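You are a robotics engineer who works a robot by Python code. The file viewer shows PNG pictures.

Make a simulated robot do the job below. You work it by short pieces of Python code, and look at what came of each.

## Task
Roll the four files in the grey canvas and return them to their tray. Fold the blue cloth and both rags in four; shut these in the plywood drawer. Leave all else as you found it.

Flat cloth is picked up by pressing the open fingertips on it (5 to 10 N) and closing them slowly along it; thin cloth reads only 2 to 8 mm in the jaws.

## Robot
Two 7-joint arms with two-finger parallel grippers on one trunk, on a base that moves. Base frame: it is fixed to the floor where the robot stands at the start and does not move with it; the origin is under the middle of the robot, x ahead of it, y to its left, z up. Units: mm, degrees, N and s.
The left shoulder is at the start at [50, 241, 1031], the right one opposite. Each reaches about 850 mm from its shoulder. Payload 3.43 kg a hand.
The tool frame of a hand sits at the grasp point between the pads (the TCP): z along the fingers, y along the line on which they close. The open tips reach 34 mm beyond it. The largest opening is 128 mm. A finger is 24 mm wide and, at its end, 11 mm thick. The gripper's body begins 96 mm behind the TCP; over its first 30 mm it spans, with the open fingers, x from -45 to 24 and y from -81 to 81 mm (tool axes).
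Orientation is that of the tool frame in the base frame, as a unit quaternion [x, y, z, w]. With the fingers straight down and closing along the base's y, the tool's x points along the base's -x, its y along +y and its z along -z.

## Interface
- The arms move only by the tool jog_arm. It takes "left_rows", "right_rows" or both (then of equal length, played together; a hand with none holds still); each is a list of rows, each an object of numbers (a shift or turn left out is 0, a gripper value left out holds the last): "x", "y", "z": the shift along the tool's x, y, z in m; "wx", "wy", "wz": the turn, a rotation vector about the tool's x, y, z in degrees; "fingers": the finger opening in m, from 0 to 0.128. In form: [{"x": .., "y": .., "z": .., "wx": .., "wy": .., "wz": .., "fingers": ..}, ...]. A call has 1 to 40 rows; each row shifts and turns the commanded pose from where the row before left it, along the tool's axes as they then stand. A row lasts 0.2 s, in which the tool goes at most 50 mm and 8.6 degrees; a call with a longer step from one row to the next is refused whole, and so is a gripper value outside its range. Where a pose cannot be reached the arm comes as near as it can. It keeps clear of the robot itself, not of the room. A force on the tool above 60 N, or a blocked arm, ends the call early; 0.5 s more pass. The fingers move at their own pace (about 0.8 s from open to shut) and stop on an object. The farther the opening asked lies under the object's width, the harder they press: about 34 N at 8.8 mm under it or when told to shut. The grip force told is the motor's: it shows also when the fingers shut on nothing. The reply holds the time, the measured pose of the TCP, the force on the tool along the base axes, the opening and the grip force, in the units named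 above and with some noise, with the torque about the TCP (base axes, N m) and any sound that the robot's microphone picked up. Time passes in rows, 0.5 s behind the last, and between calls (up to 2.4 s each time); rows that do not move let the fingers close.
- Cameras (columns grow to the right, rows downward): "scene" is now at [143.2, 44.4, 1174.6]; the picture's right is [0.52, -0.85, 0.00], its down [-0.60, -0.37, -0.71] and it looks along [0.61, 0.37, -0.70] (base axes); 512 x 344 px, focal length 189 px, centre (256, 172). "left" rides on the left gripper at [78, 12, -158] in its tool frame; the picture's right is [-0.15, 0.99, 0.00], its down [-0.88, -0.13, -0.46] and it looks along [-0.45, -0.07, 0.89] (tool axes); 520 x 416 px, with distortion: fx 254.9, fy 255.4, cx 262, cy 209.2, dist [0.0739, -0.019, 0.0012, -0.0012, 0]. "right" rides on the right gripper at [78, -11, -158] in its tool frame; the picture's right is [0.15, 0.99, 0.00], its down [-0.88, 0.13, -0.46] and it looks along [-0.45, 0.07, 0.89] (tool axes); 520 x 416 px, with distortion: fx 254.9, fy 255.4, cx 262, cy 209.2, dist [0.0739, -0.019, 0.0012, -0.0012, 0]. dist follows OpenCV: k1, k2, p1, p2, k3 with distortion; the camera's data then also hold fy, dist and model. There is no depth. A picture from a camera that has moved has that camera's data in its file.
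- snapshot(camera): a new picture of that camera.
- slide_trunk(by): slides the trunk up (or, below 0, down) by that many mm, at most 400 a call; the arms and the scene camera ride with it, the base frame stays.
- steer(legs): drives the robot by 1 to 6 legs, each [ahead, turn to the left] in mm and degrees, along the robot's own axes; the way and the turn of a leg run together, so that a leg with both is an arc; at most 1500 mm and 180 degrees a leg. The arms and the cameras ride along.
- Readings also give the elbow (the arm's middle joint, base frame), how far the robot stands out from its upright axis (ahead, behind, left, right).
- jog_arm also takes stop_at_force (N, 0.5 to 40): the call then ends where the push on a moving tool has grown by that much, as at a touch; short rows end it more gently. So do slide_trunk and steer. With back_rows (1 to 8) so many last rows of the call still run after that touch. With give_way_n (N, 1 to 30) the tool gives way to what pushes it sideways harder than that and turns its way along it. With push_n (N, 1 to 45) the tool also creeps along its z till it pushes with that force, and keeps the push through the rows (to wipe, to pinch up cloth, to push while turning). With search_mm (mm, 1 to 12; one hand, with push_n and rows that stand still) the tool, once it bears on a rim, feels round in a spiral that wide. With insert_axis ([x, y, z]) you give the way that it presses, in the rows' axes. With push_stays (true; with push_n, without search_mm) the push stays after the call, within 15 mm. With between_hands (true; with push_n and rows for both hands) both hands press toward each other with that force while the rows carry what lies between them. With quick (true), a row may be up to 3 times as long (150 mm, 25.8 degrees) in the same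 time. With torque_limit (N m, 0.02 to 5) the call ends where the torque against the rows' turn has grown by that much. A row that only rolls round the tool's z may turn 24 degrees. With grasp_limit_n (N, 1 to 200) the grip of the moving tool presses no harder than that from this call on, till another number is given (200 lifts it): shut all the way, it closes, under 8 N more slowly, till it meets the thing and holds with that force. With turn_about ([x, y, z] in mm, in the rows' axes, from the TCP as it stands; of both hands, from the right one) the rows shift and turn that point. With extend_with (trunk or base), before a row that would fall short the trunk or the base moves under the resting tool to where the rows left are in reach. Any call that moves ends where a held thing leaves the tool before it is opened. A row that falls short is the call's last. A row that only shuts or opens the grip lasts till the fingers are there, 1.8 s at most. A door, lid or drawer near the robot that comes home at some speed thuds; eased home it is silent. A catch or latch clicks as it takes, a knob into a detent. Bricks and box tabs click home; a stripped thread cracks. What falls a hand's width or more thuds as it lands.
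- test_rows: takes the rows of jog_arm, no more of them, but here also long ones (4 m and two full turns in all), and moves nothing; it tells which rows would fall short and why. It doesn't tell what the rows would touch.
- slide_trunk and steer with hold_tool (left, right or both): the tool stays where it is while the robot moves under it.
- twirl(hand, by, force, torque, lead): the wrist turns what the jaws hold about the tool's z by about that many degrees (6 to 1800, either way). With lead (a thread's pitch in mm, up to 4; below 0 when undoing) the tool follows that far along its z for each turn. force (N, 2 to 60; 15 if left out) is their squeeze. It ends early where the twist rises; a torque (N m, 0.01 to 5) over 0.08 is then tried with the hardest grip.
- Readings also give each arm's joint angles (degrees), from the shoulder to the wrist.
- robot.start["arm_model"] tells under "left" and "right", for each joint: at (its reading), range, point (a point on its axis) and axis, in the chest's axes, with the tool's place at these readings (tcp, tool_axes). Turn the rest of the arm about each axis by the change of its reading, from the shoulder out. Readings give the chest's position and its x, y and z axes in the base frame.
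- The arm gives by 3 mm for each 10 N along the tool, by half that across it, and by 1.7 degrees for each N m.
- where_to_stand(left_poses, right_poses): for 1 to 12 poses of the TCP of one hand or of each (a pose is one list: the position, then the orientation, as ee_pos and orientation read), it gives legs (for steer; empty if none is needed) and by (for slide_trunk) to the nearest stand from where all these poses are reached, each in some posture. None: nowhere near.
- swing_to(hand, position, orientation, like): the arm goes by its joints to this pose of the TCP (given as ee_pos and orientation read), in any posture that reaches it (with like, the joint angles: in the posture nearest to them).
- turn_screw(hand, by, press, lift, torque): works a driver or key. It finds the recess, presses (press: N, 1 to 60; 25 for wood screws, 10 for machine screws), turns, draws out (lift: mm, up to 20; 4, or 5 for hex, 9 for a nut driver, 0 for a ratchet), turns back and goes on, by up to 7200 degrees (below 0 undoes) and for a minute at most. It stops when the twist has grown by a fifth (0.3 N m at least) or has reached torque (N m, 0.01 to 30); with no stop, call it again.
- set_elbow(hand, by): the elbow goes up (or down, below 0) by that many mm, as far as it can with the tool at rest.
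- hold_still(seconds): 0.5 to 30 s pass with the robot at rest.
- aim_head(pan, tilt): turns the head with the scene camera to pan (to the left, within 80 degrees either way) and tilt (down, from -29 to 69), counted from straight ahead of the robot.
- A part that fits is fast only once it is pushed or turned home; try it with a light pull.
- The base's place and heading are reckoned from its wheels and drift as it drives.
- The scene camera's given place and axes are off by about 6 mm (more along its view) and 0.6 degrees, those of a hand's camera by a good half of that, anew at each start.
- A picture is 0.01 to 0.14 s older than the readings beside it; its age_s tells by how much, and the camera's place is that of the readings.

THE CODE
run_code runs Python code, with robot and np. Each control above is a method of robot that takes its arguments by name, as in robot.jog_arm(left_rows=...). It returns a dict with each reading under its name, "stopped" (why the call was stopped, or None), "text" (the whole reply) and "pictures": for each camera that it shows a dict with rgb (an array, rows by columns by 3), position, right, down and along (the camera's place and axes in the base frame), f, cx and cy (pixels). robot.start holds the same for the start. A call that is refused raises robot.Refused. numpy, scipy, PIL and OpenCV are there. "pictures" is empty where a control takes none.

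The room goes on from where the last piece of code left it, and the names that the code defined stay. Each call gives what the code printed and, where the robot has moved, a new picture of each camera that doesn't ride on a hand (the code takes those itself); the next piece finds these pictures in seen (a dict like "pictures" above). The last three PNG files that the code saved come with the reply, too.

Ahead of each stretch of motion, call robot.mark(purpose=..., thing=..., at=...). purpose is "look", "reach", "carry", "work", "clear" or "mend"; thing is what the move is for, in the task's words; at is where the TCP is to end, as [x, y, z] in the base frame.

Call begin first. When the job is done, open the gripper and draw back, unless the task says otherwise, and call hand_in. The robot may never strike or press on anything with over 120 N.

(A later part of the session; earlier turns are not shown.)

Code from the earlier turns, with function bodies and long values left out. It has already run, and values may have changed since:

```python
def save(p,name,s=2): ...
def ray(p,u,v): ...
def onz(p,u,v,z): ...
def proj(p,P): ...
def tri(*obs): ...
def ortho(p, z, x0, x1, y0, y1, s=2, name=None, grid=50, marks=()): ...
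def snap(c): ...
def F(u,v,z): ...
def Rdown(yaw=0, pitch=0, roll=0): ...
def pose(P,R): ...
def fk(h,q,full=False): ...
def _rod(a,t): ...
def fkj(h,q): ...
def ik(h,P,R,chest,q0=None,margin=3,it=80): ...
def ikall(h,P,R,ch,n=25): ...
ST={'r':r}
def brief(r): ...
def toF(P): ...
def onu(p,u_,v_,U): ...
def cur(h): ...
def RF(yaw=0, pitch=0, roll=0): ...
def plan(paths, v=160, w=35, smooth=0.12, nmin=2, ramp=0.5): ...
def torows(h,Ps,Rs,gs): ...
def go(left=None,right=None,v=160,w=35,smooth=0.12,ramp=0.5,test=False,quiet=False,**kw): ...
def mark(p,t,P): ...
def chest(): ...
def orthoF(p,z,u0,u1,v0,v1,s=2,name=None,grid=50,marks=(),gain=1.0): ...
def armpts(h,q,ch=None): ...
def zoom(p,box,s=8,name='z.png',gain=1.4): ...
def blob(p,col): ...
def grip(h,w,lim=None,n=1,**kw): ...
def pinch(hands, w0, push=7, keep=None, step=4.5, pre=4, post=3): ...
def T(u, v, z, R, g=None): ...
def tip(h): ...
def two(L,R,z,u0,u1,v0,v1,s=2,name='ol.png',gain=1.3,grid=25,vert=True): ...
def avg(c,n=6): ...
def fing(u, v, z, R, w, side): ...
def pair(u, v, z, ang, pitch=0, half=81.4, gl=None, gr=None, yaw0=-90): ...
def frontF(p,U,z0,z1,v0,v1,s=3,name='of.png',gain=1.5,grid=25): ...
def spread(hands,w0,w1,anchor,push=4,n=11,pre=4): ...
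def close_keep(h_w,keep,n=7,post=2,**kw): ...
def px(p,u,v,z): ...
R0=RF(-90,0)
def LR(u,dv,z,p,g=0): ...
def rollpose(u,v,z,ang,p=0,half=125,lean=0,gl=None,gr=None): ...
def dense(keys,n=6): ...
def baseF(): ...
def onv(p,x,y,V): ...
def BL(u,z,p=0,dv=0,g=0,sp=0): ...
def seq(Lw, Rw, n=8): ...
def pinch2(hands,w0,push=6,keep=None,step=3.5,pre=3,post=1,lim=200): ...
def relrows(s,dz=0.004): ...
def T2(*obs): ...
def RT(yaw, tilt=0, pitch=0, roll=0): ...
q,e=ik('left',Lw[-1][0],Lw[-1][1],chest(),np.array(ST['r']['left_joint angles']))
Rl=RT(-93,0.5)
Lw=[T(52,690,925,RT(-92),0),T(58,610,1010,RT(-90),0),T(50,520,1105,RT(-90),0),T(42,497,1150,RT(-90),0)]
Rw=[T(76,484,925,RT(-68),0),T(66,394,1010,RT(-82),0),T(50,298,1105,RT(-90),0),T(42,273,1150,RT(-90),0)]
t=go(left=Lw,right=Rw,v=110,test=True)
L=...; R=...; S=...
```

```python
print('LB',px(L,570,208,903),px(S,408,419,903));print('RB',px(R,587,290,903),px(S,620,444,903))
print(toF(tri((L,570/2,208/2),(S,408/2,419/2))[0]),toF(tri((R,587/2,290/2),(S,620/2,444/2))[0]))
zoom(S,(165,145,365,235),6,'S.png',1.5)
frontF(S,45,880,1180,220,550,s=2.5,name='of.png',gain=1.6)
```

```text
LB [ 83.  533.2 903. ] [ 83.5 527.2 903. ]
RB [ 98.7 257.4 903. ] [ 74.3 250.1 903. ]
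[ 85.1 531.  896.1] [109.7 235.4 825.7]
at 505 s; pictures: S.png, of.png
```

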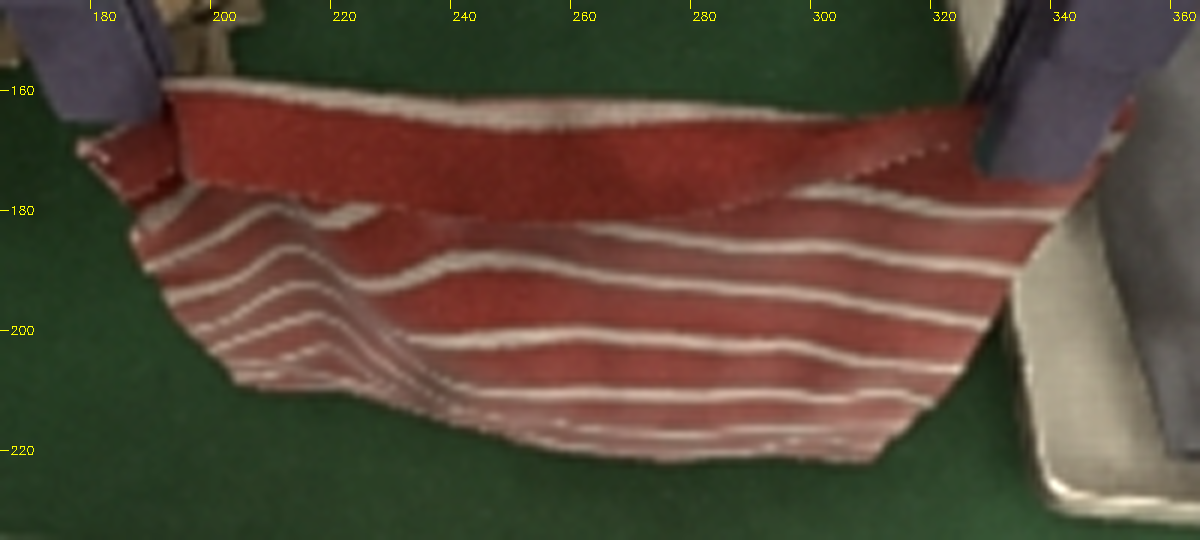

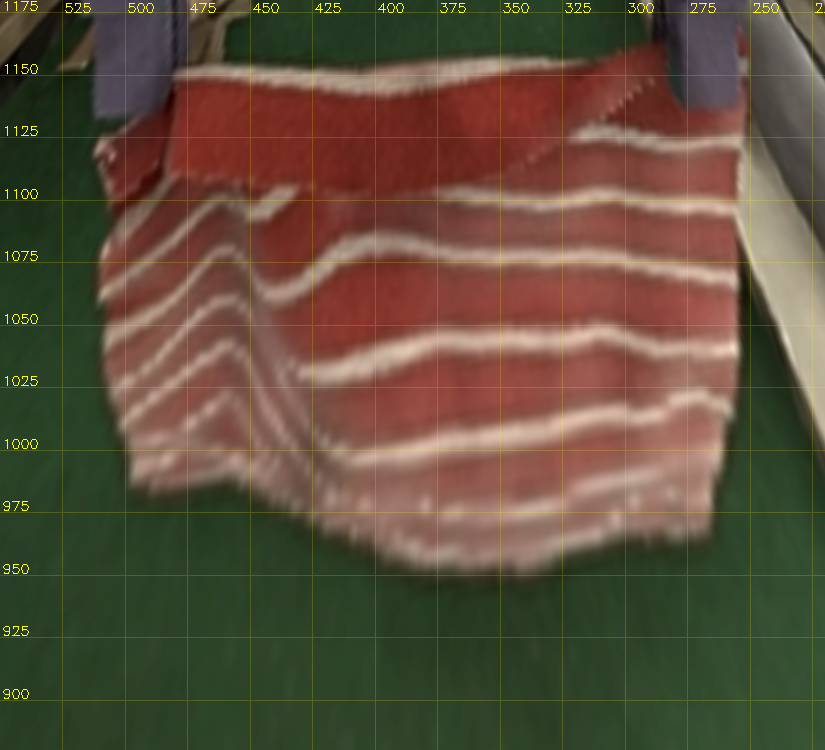

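```python
go(left=[T(30,508,1168,R0,0)],right=[T(30,262,1168,R0,0)],v=25,ramp=0.3,stop_at_force=5)
print(tip('left'),tip('right'))
L=avg('left',3);R=avg('right',3);S=avg('scene',4)
save(L,'L.png',2);save(R,'R.png',2);zoom(S,(150,145,380,255),5,'S.png',1.5)
```

```text
t 506.9 stopped stopped in row 6 (left hand): the force on the tool changed by as much as was asked; the commanded pose now lies on the row's line, as far along as the tool got base [139.3, 733.8, 12.3] chest z 1224.8
  left F [  36.1  502.2 1192.6] f [ 0.4 -3.2 -0.6] w 1.4 g 34.3 q [ 117   40  -78  118  123 -104   -6]
  right F [  35.8  269.2 1193.3] f [-3.1  4.7  1. ] w 2.4 g 33.7 q [116  31 -78 114 -58 103   0]
  >> ["left joints allow a turn about the tool's z of: [170.0, -210.0]", "right joints allow a turn about the tool's z of: [210.0, -170.0]", 'stops so far: 3', "stopped in row 6 (left hand): the force on the tool changed by as much as was asked; the commanded pose now lies on the row's line, as far along as the tool got"]
  ! left off by [ 7.2 -4.4 -9.4]
  ! right off by [ 4.1  8.2 -8.7]
[  36.3  502.  1158.6] [  35.9  269.3 1159.3]
at 509 s; pictures: scene, L.png, R.png, S.png
```

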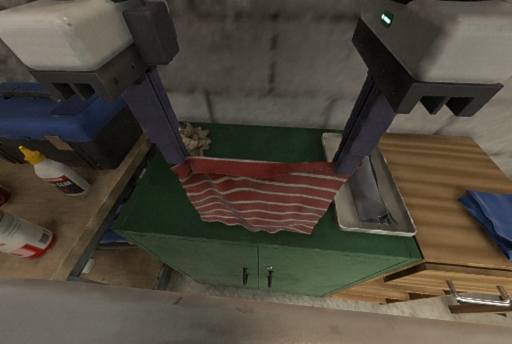

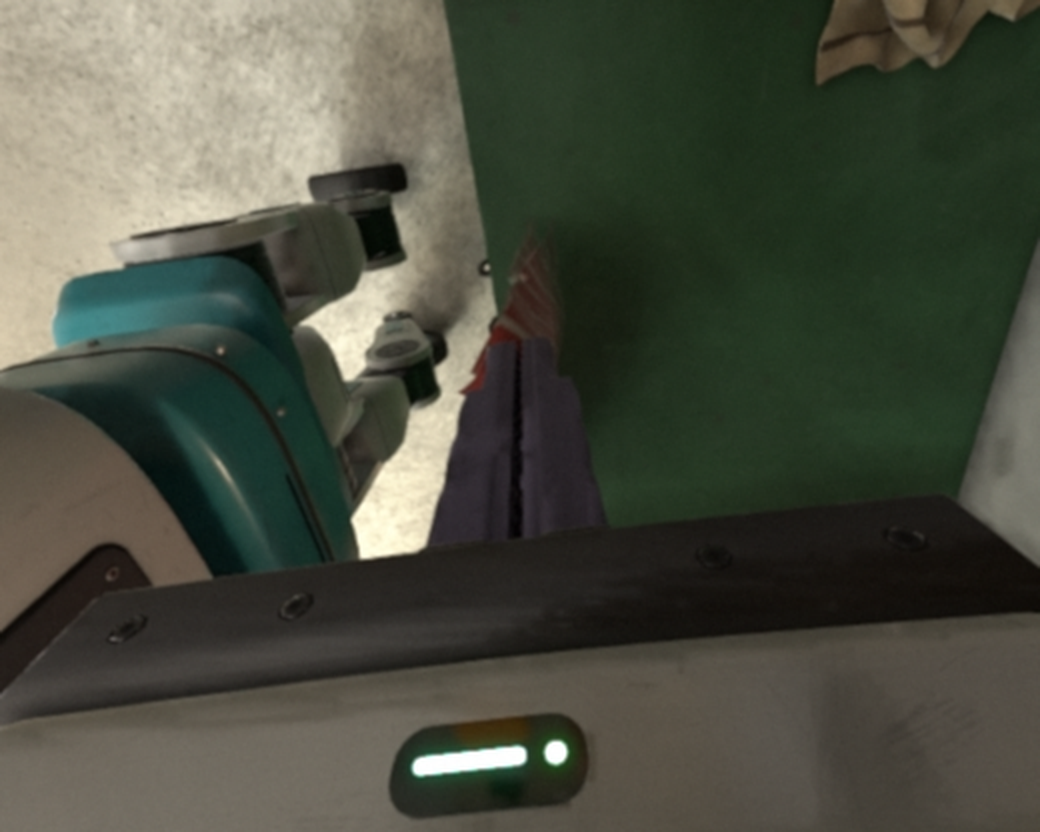

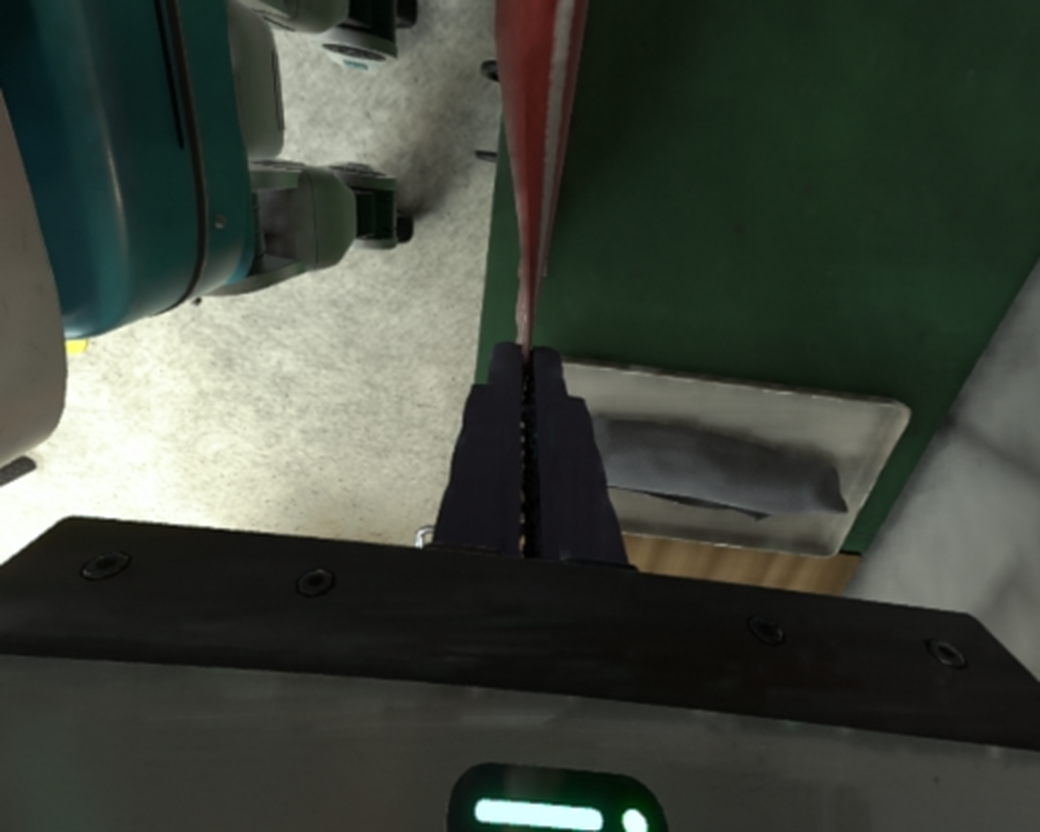

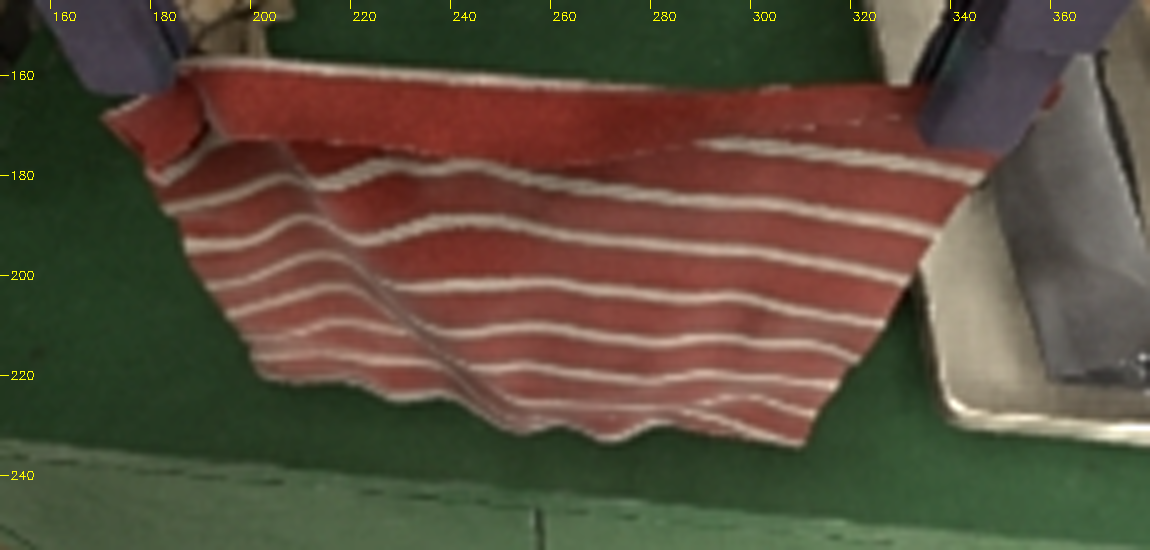

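```python
def RP(u,z,p=0,vc=385.5,half=115,g=0): return T(u,vc+half,z,RF(-90,p),g),T(u,vc-half,z,RF(-90,p),g)
w=[RP(5,1164),RP(-22,1152,-2),RP(-20,1118,-2),RP(30,1075,0),RP(110,1030,4),RP(200,1000,4),RP(250,988,2)]
Lw=[x[0] for x in w];Rw=[x[1] for x in w]
t=go(left=Lw,right=Rw,v=90,test=True)
if 'every row' in t['text']:
    mark('work','red rag',Lw[-1][0])
    go(left=Lw,right=Rw,v=90,w=25,ramp=0.6,smooth=0.2)
    L=avg('left',3);R=avg('right',3);S=avg('scene',4)
    save(L,'L.png',2);save(R,'R.png',2);orthoF(S,902,0,320,200,570,s=3,name='o.png',grid=25,gain=1.5)
```

```text
25 rows; every row is in reach
t 514.2 stopped None base [139.3, 733.7, 12.3] chest z 1224.6
  left F [ 247.7  501.1 1020.3] f [-0.4 -3.4 -1.1] w 1.4 g 34.1 q [ 96  28 -94  82  94 -89 -36]
  right F [ 248.3  268.5 1020.8] f [-2.4  2.4  0.4] w 2.4 g 33.7 q [ 97  22 -94  80 -85  89 -32]
  >> ["left joints allow a turn about the tool's z of: [130.0, -210.0]", "right joints allow a turn about the tool's z of: [200.0, -140.0]", 'stops so far: 3']
at 514 s; pictures: scene, L.png, R.png, o.png
```

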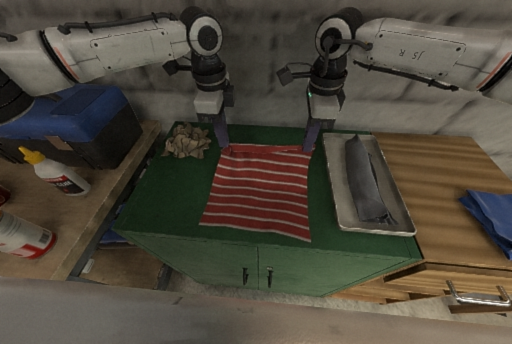

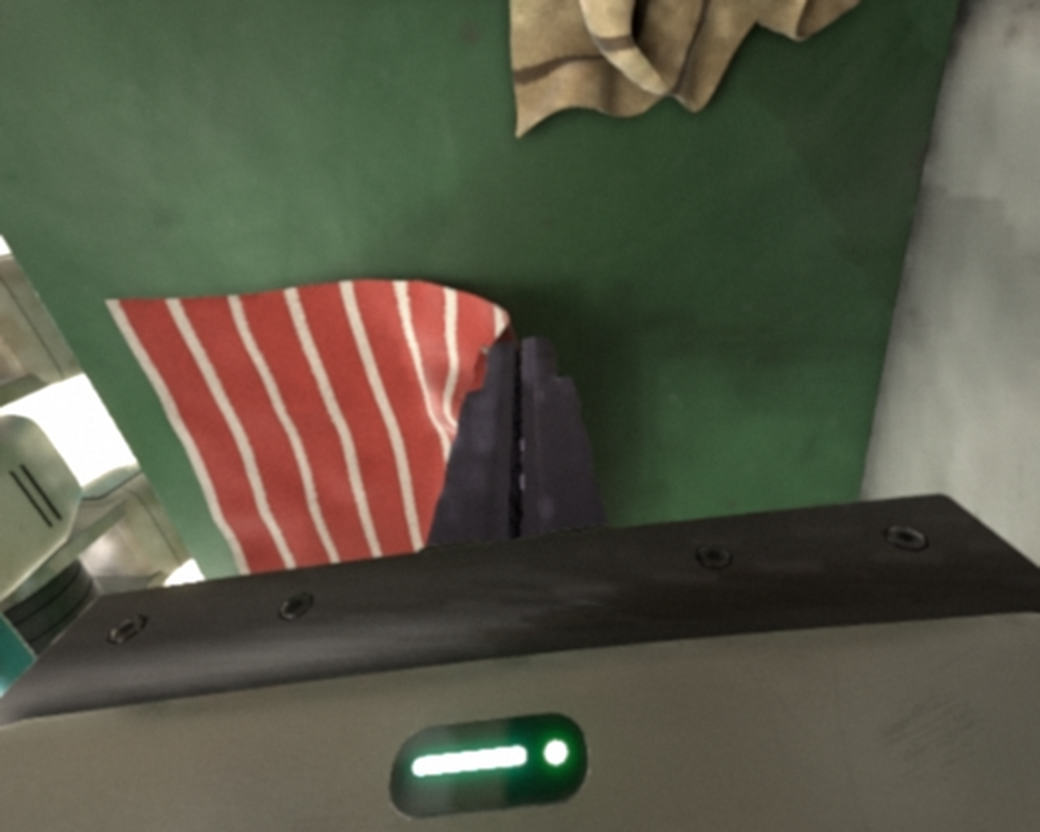

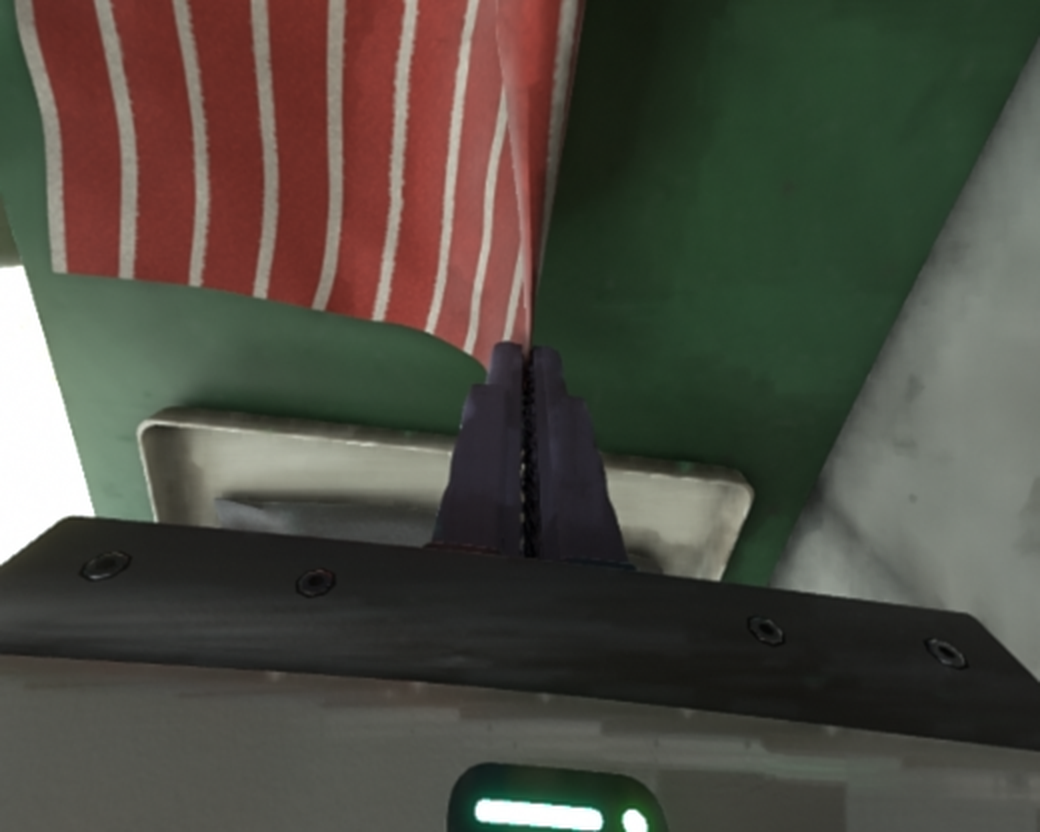

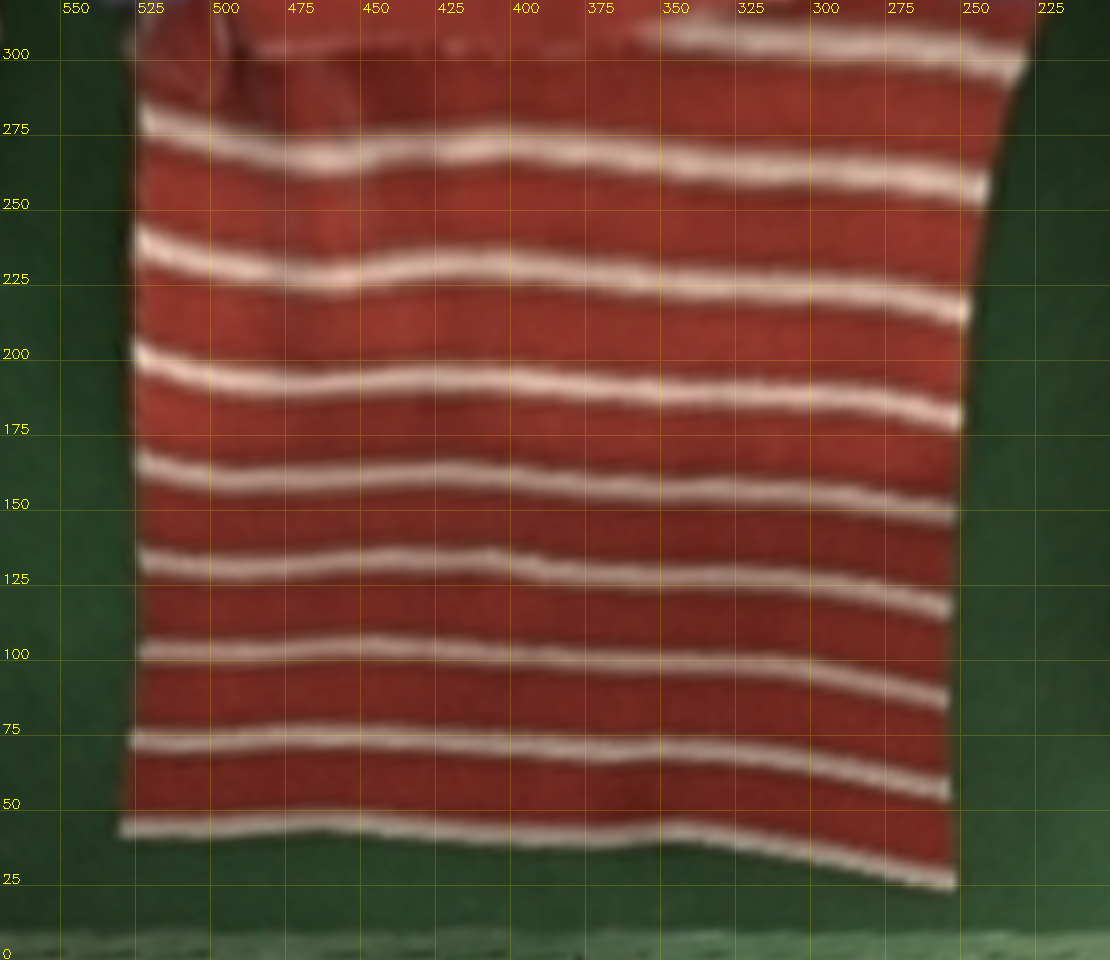

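```python
def RP2(ul,ur,z,p=0,vl=502,vr=271,g=0): return T(ul,vl,z,RF(-90,p),g),T(ur,vr,z,RF(-90,p),g)
w=[RP2(272,284,986,2),RP2(250,252,1003,0),RP2(208,204,1008,-3,505,274),RP2(160,152,985,-7,509,278)]
Lw=[x[0] for x in w];Rw=[x[1] for x in w]
t=go(left=Lw,right=Rw,v=70,test=True)
if 'every row' in t['text']:
    go(left=Lw,right=Rw,v=70,w=25,ramp=0.5,smooth=0.1)
    L=avg('left',3);R=avg('right',3);S=avg('scene',4)
    save(L,'L.png',2);save(R,'R.png',2);two(L,R,902,0,260,220,580,s=2,vert=False,grid=25,gain=1.3)
```

```text
15 rows; every row is in reach
t 517.5 stopped None base [139.3, 733.7, 12.3] chest z 1225.3
  left F [ 164.1  508.9 1019. ] f [-0.1 -1.5 -0.1] w 1.4 g 33.6 q [ 96  35 -92  97 100 -93 -28]
  right F [ 156.7  278.3 1019.3] f [-0.4  1.1  0.3] w 2.4 g 34.1 q [ 96  26 -92  94 -79  92 -21]
  >> ["left joints allow a turn about the tool's z of: [140.0, -200.0]", "right joints allow a turn about the tool's z of: [220.0, -150.0]", 'stops so far: 3']
at 518 s; pictures: scene, L.png, R.png, ol.png
```

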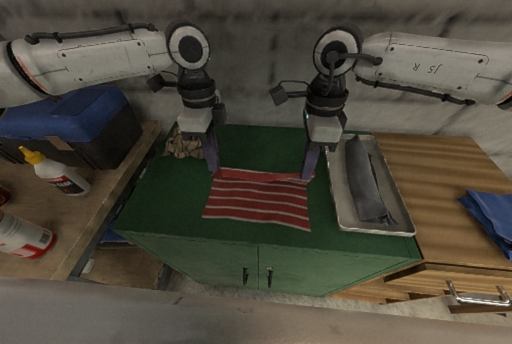

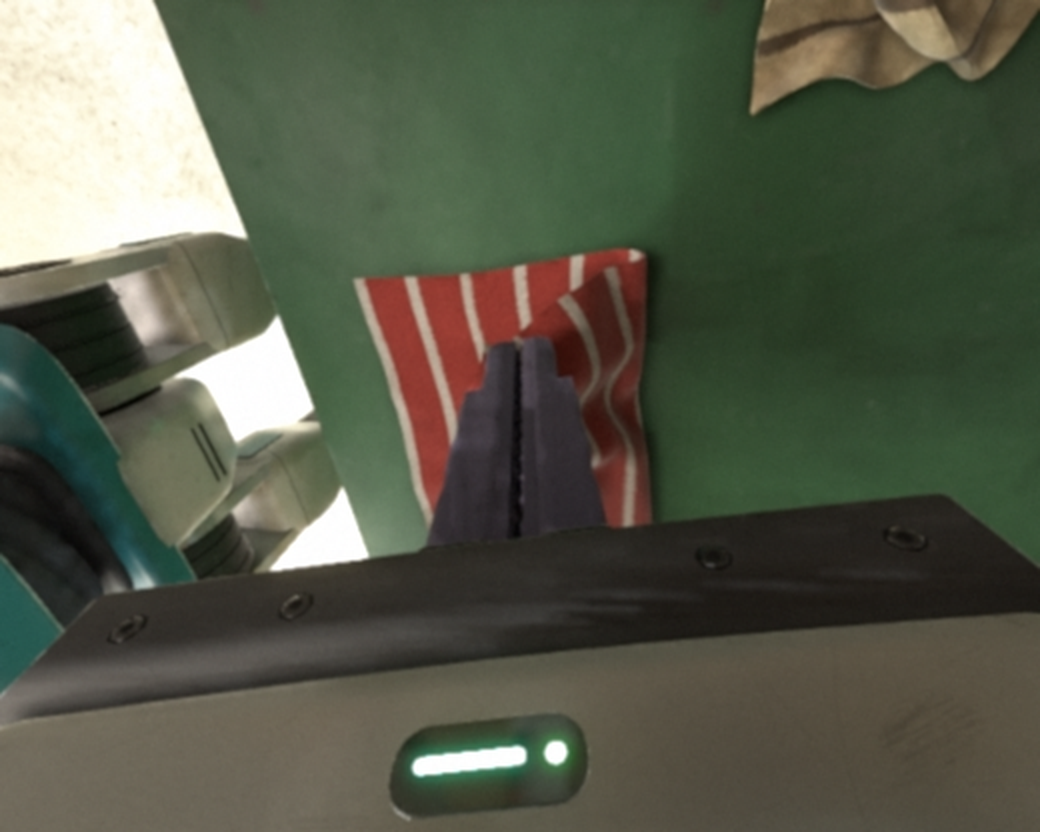

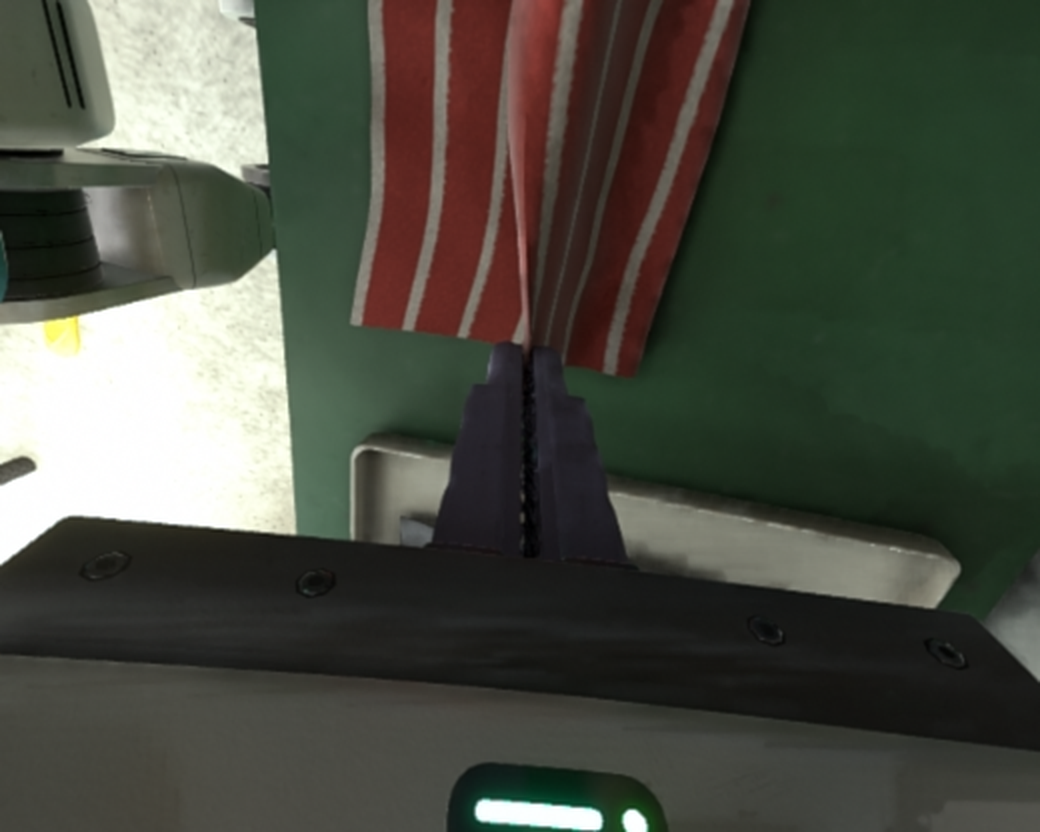

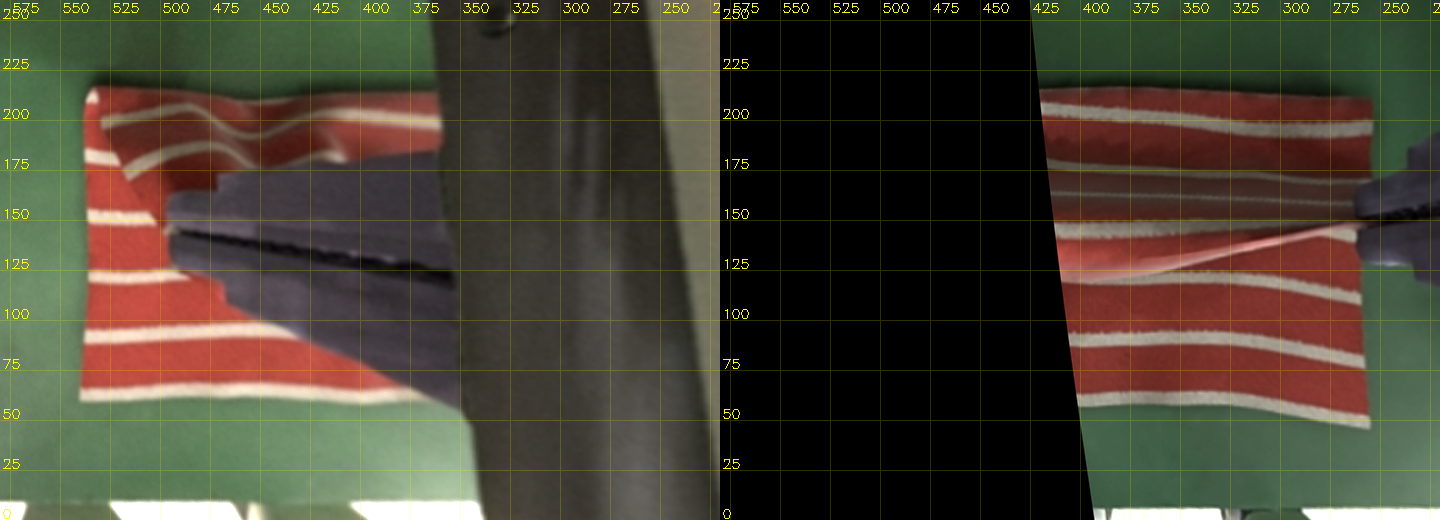

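```python
w=[RP2(122,110,958,-10,512,281),RP2(96,83,936,-13,513,282),RP2(97,84,915,-14,513,282)]
Lw=[x[0] for x in w];Rw=[x[1] for x in w]
go(left=Lw,right=Rw,v=60,w=25,ramp=0.5,smooth=0.08)
L=avg('left',3);R=avg('right',3)
two(L,R,904,0,260,220,580,s=2,vert=False,grid=25,gain=1.3,name='o0.png')
mark('clear','red rag',T(97,513,960,R0)[0])
rows=[{'y':-0.002,'fingers':0.012},{'y':-0.002,'fingers':0.022},{'y':-0.002,'fingers':0.030},{'fingers':0.030,'z':-0.002},{'z':-0.006},{'z':-0.014},{'z':-0.016},{'z':-0.008}]
r=robot.jog_arm(left_rows=rows,right_rows=rows,grasp_limit_n=200);brief(r)
L=avg('left',3);R=avg('right',3);S=avg('scene',4)
save(L,'L.png',2);two(L,R,904,0,260,220,580,s=2,vert=False,grid=25,gain=1.3)
```

```text
t 520.8 stopped None base [139.3, 733.8, 12.3] chest z 1224.9
  left F [105.  513.4 948.7] f [-2.3 -3.7  0.6] w 1.4 g 34.6 q [ 88  38 -96 104 100 -89 -25]
  right F [ 92.1 281.8 947.8] f [0.2 3.9 0. ] w 2.4 g 34.0 q [ 88  27 -96 102 -80  87 -15]
  >> ["left joints allow a turn about the tool's z of: [140.0, -200.0]", "right joints allow a turn about the tool's z of: [190.0, -150.0]", 'stops so far: 3']
t 523.0 stopped None base [139.3, 733.7, 12.3] chest z 1225.9
  left F [110.8 513.6 994.7] f [-3.2  0.8  0.2] w 30.1 g 0.0 q [ 92  37 -93 103 104 -94 -25]
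  right F [ 98.1 281.7 994.1] f [-1.6  1.   0.4] w 29.4 g 0.0 q [ 92  27 -93 101 -75  92 -15]
  >> ["left joints allow a turn about the tool's z of: [150.0, -200.0]", "right joints allow a turn about the tool's z of: [220.0, -150.0]", 'stops so far: 3']
at 523 s; pictures: scene, o0.png, L.png, ol.png
```

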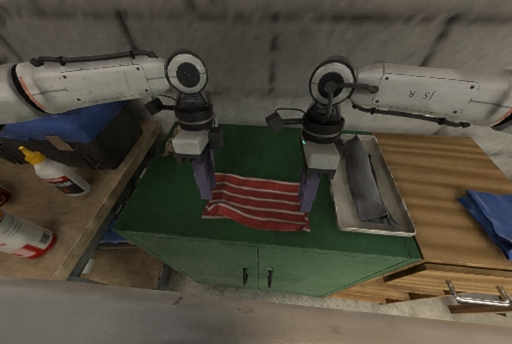

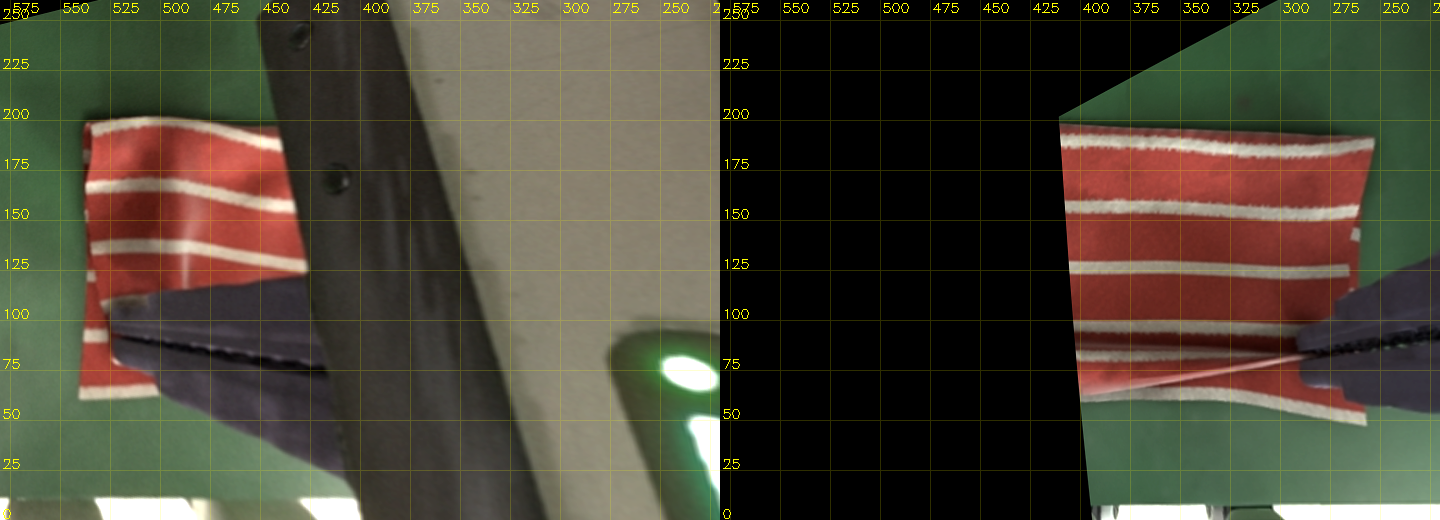

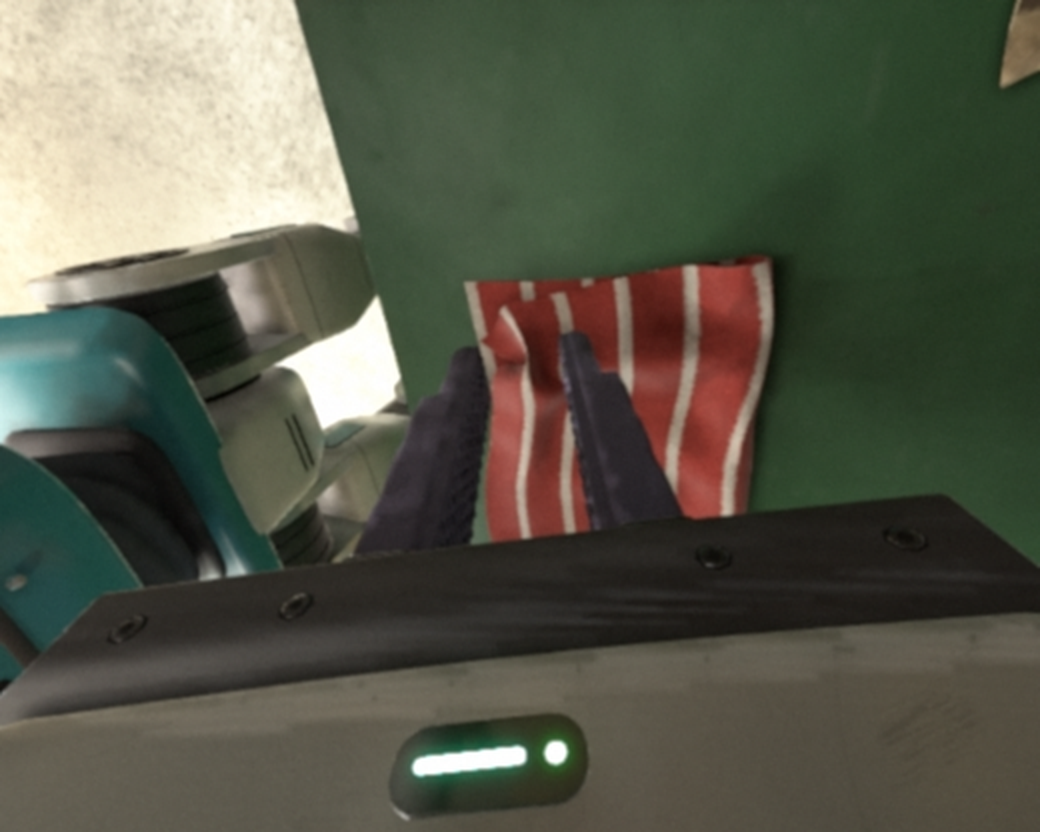

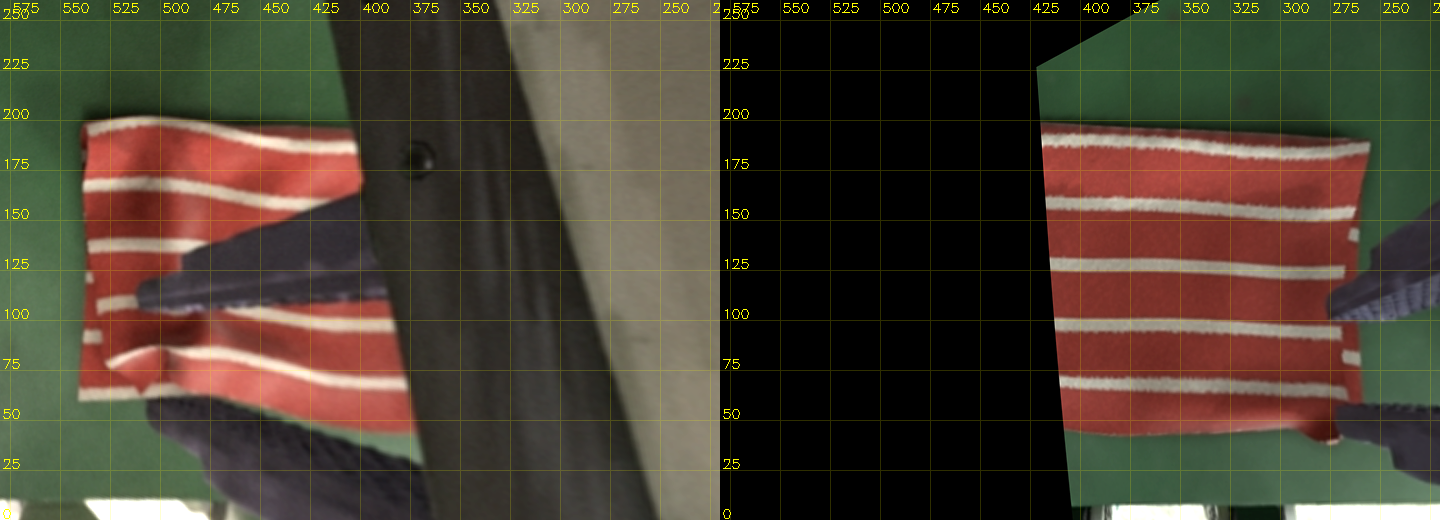

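```python
pn,pf=13,-4
Lw=[T(100,470,985,RF(-62,0),32),T(72,330,975,RF(-15,12),32),T(70,290,935,RF(0,pn),32)]
Rw=[T(135,275,985,RF(-118,-10),32),T(168,280,970,RF(-168,-5),32),T(168,284,935,RF(-180,pf),32)]
Lx=[T(70,290,906,RF(0,pn),32),T(72,400,1005,RF(0,pn+3,-3),0),T(80,495,918,RF(0,pn+3,-3),0)]
Rx=[T(168,284,905,RF(-180,pf),32),T(170,395,1005,RF(-180,pf+2,5),0),T(178,495,918,RF(-180,0,10),0)]
print(seq(Lw+Lx,Rw+Rx,6))
ch=chest()
for h,W in(('left',Lw+Lx),('right',Rw+Rx)):
    q=np.array(ST['r'][h+'_joint angles'])
    for x in W:
        q,e=ik(h,x[0],x[1],ch,q); a=armpts(h,q)
        print(h,q.round(),round(e,1),'elbow',a[1].round(),'wrist',a[2].round())
```

```text
every row is in reach
left [ 98.  35. -94. 116.  97. -88.  18.] 0.3 elbow [  31.  763. 1263.] wrist [ 100.  470. 1255.]
left [100.   7. -96. 113.  86. -85.  91.] 0.1 elbow [  73.  622. 1280.] wrist [  16.  330. 1239.]
left [  96.   -1. -100.  107.   81.  -83.  109.] 0.1 elbow [  76.  578. 1256.] wrist [   9.  290. 1198.]
left [  94.   -2. -103.  106.   77.  -80.  110.] 0.0 elbow [  76.  574. 1241.] wrist [   9.  290. 1169.]
left [105.  23. -95. 129.  85. -84. 105.] 0.1 elbow [  50.  708. 1299.] wrist [  -2.  414. 1264.]
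left [  96.   43. -108.  137.   66.  -76.   97.] 0.0 elbow [   4.  802. 1246.] wrist [   6.  509. 1177.]
right [ 96.  26. -94.  95. -75.  92.   7.] 0.1 elbow [  56.    2. 1257.] wrist [ 182.  275. 1251.]
right [ 98.  24. -99.  92. -78.  86.  55.] 0.0 elbow [  58.   12. 1265.] wrist [ 192.  280. 1239.]
right [  96.   24. -101.   93.  -81.   82.   68.] 0.0 elbow [  61.   15. 1252.] wrist [ 187.  284. 1204.]
right [  93.   23. -103.   92.  -84.   79.   68.] 0.0 elbow [  63.   17. 1237.] wrist [ 187.  284. 1174.]
right [100.  10. -95.  83. -76.  84.  73.] 0.0 elbow [  75.   90. 1279.] wrist [ 179.  372. 1274.]
right [ 90.  -5. -99.  69. -84.  72.  73.] 0.0 elbow [  77.  168. 1225.] wrist [ 178.  448. 1184.]
at 523 s; pictures: scene
```

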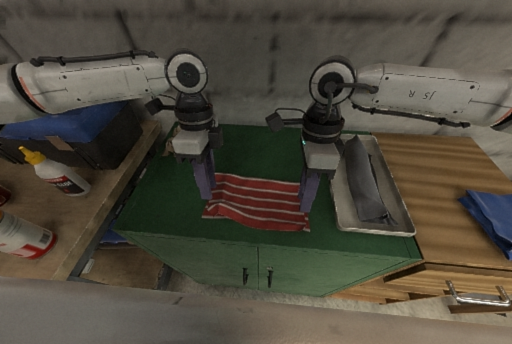

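```python
Lw=[T(85,490,982,RF(-52,3),32),T(62,385,972,RF(-8,12),32),T(70,292,935,RF(0,pn),32)]
Rw=[T(142,275,982,RF(-128,-10),32),T(170,280,965,RF(-174,-5),32),T(168,284,935,RF(-180,pf),32)]
mark('reach','red rag',T(70,290,906,RF(0,pn))[0])
go(left=Lw,right=Rw,v=150,w=40)
L=avg('left',4);R=avg('right',4)
two(L,R,904,20,230,220,430,s=3.5,vert=False,grid=10,gain=1.4)
```

```text
t 526.9 stopped None base [139.3, 733.7, 12.3] chest z 1223.2
  left F [ 61.8 291.3 968.1] f [ 0.5 -0.3 -1.1] w 33.2 g 0.0 q [ 95  -1 -98 107  80 -84 108]
  right F [170.1 284.  968.2] f [-1.   1.4  1.6] w 32.5 g 0.0 q [  96   24 -102   93  -81   82   68]
  >> ["left joints allow a turn about the tool's z of: [280.0, -70.0]", "right joints allow a turn about the tool's z of: [120.0, -240.0]", 'stops so far: 3']
at 527 s; pictures: scene, ol.png
```

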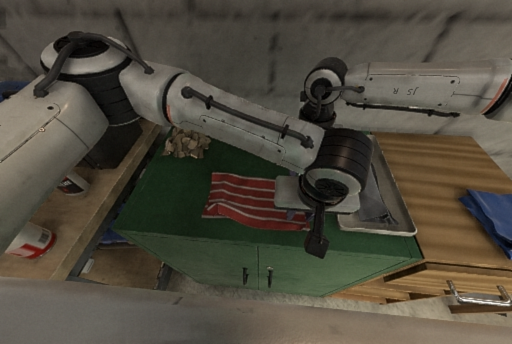

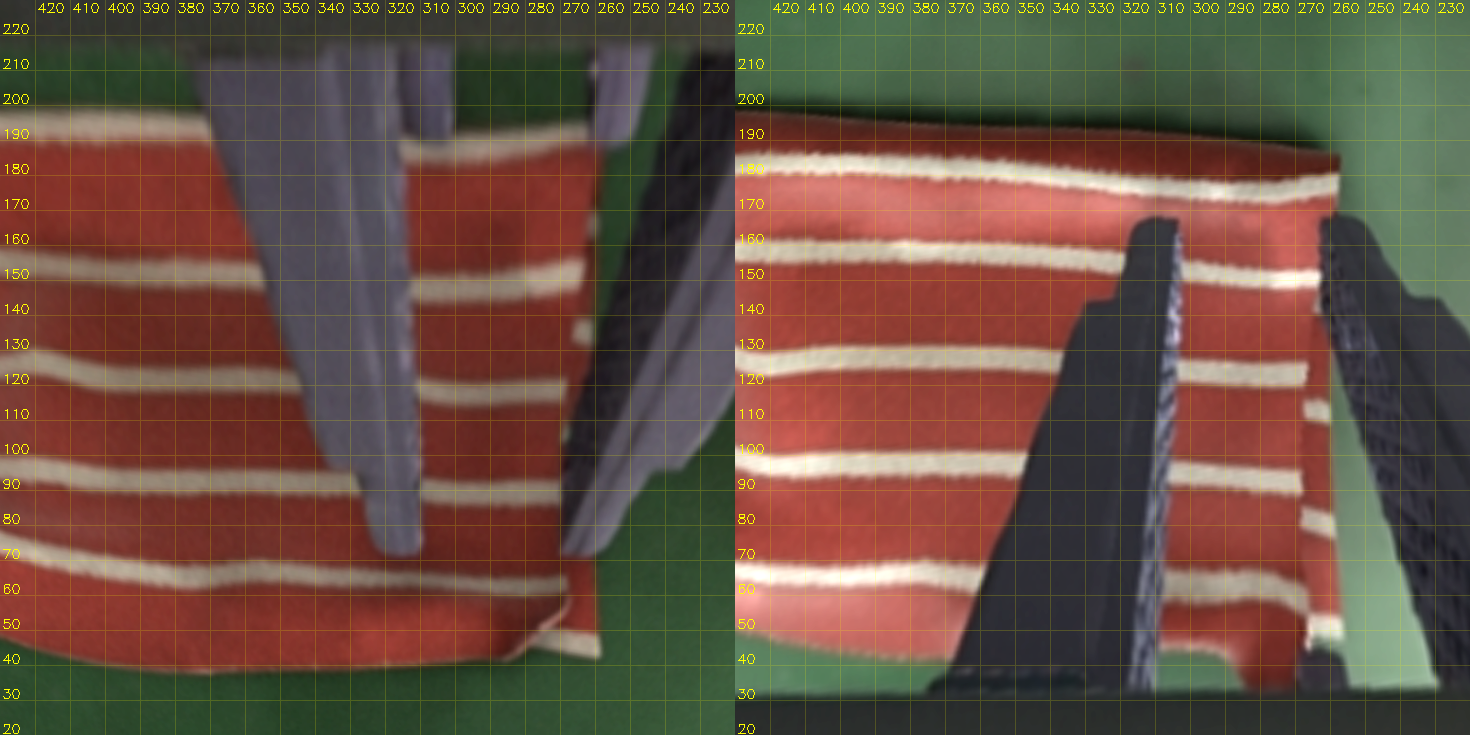

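```python
go(left=[T(72,290,907.5,RF(0,pn),33)],right=[T(167,284,905.5,RF(-180,pf),33)],v=60,ramp=0.3,quiet=True)
mark('work','red rag',T(72,305,906,RF(0,pn))[0])
pinch2(['left','right'],33,push=7,keep={'left':1,'right':-1},step=4,pre=2)
print(tip('left'),tip('right'))
L=avg('left',3);R=avg('right',3)
zoom(L,(190,110,330,230),6,'L.png',1.6);zoom(R,(190,110,330,230),6,'R.png',1.5)
```

```text
t 535.3 stopped None base [139.3, 733.7, 12.3] chest z 1225.0
  left F [ 65.9 303.7 937.8] f [-1.7 -1.1  9.8] w 2.4 g 13.8 q [  92    1 -102  108   76  -81  109]
  right F [168.8 298.6 937.7] f [-2.4 -0.2  6.1] w 2.4 g 13.1 q [  93   21 -103   91  -84   79   70]
  >> ["left joints allow a turn about the tool's z of: [280.0, -80.0]", "right joints allow a turn about the tool's z of: [100.0, -240.0]", 'stops so far: 3']
[ 73.5 303.5 904.7] [166.5 298.4 903.8]
at 535 s; pictures: scene, L.png, R.png
```

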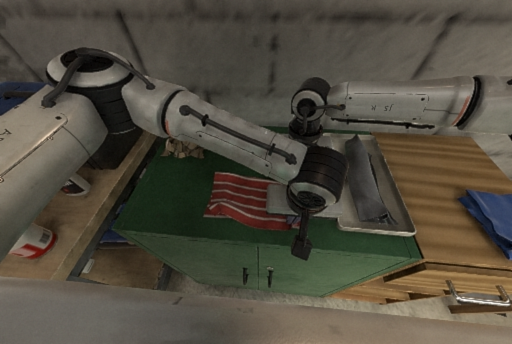

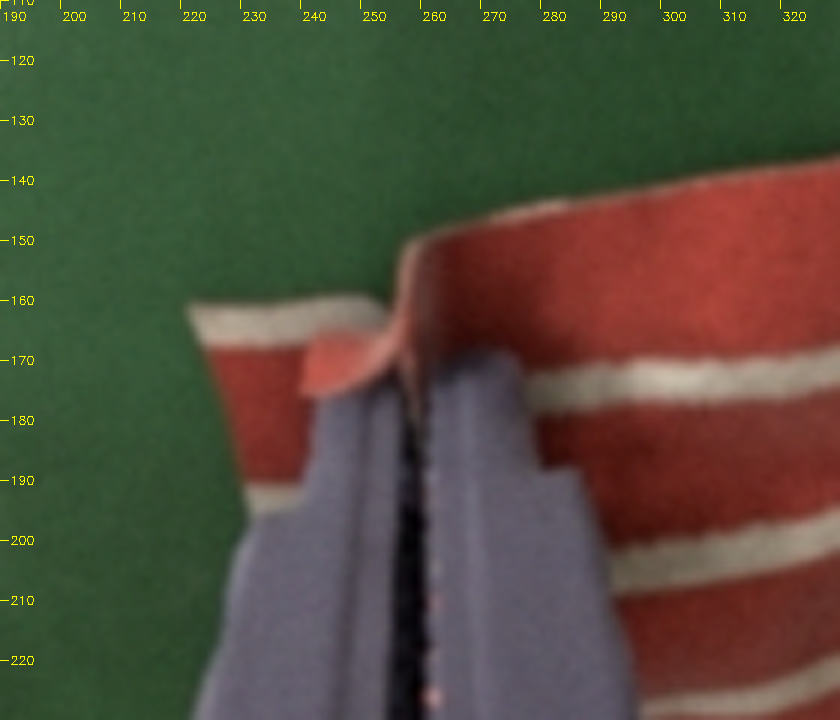

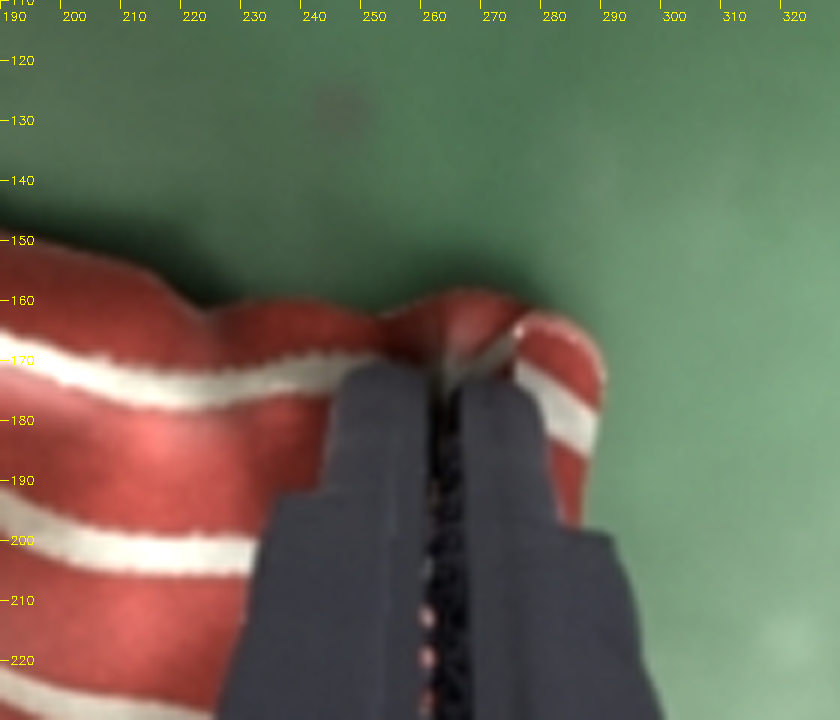

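```python
go(left=[T(73.5,308,915,RF(0,pn),0),T(73.5,325,935,RF(0,pn),0)],right=[T(166.5,303,914,RF(-180,pf),0),T(166.5,320,934,RF(-180,pf),0)],v=50,ramp=0.4,grasp_limit_n=30)
L=avg('left',3);R=avg('right',3);S=avg('scene',4)
save(L,'L.png',2);save(R,'R.png',2);zoom(S,(220,160,340,250),7,'S.png',1.5)
```

```text
t 536.9 stopped None base [139.3, 733.7, 12.3] chest z 1224.9
  left F [ 66.  326.5 964.9] f [ 0.3 -1.5  0.1] w 2.1 g 33.7 q [  95    6 -100  113   78  -84  108]
  right F [169.5 319.7 966.2] f [-2.3  0.6  0.9] w 2.1 g 33.6 q [  95   18 -101   90  -81   82   70]
  >> ["left joints allow a turn about the tool's z of: [280.0, -70.0]", "right joints allow a turn about the tool's z of: [100.0, -240.0]", 'stops so far: 3']
  ! left off by [-0.1  1.5 -3.2]
at 537 s; pictures: scene, L.png, R.png, S.png
```

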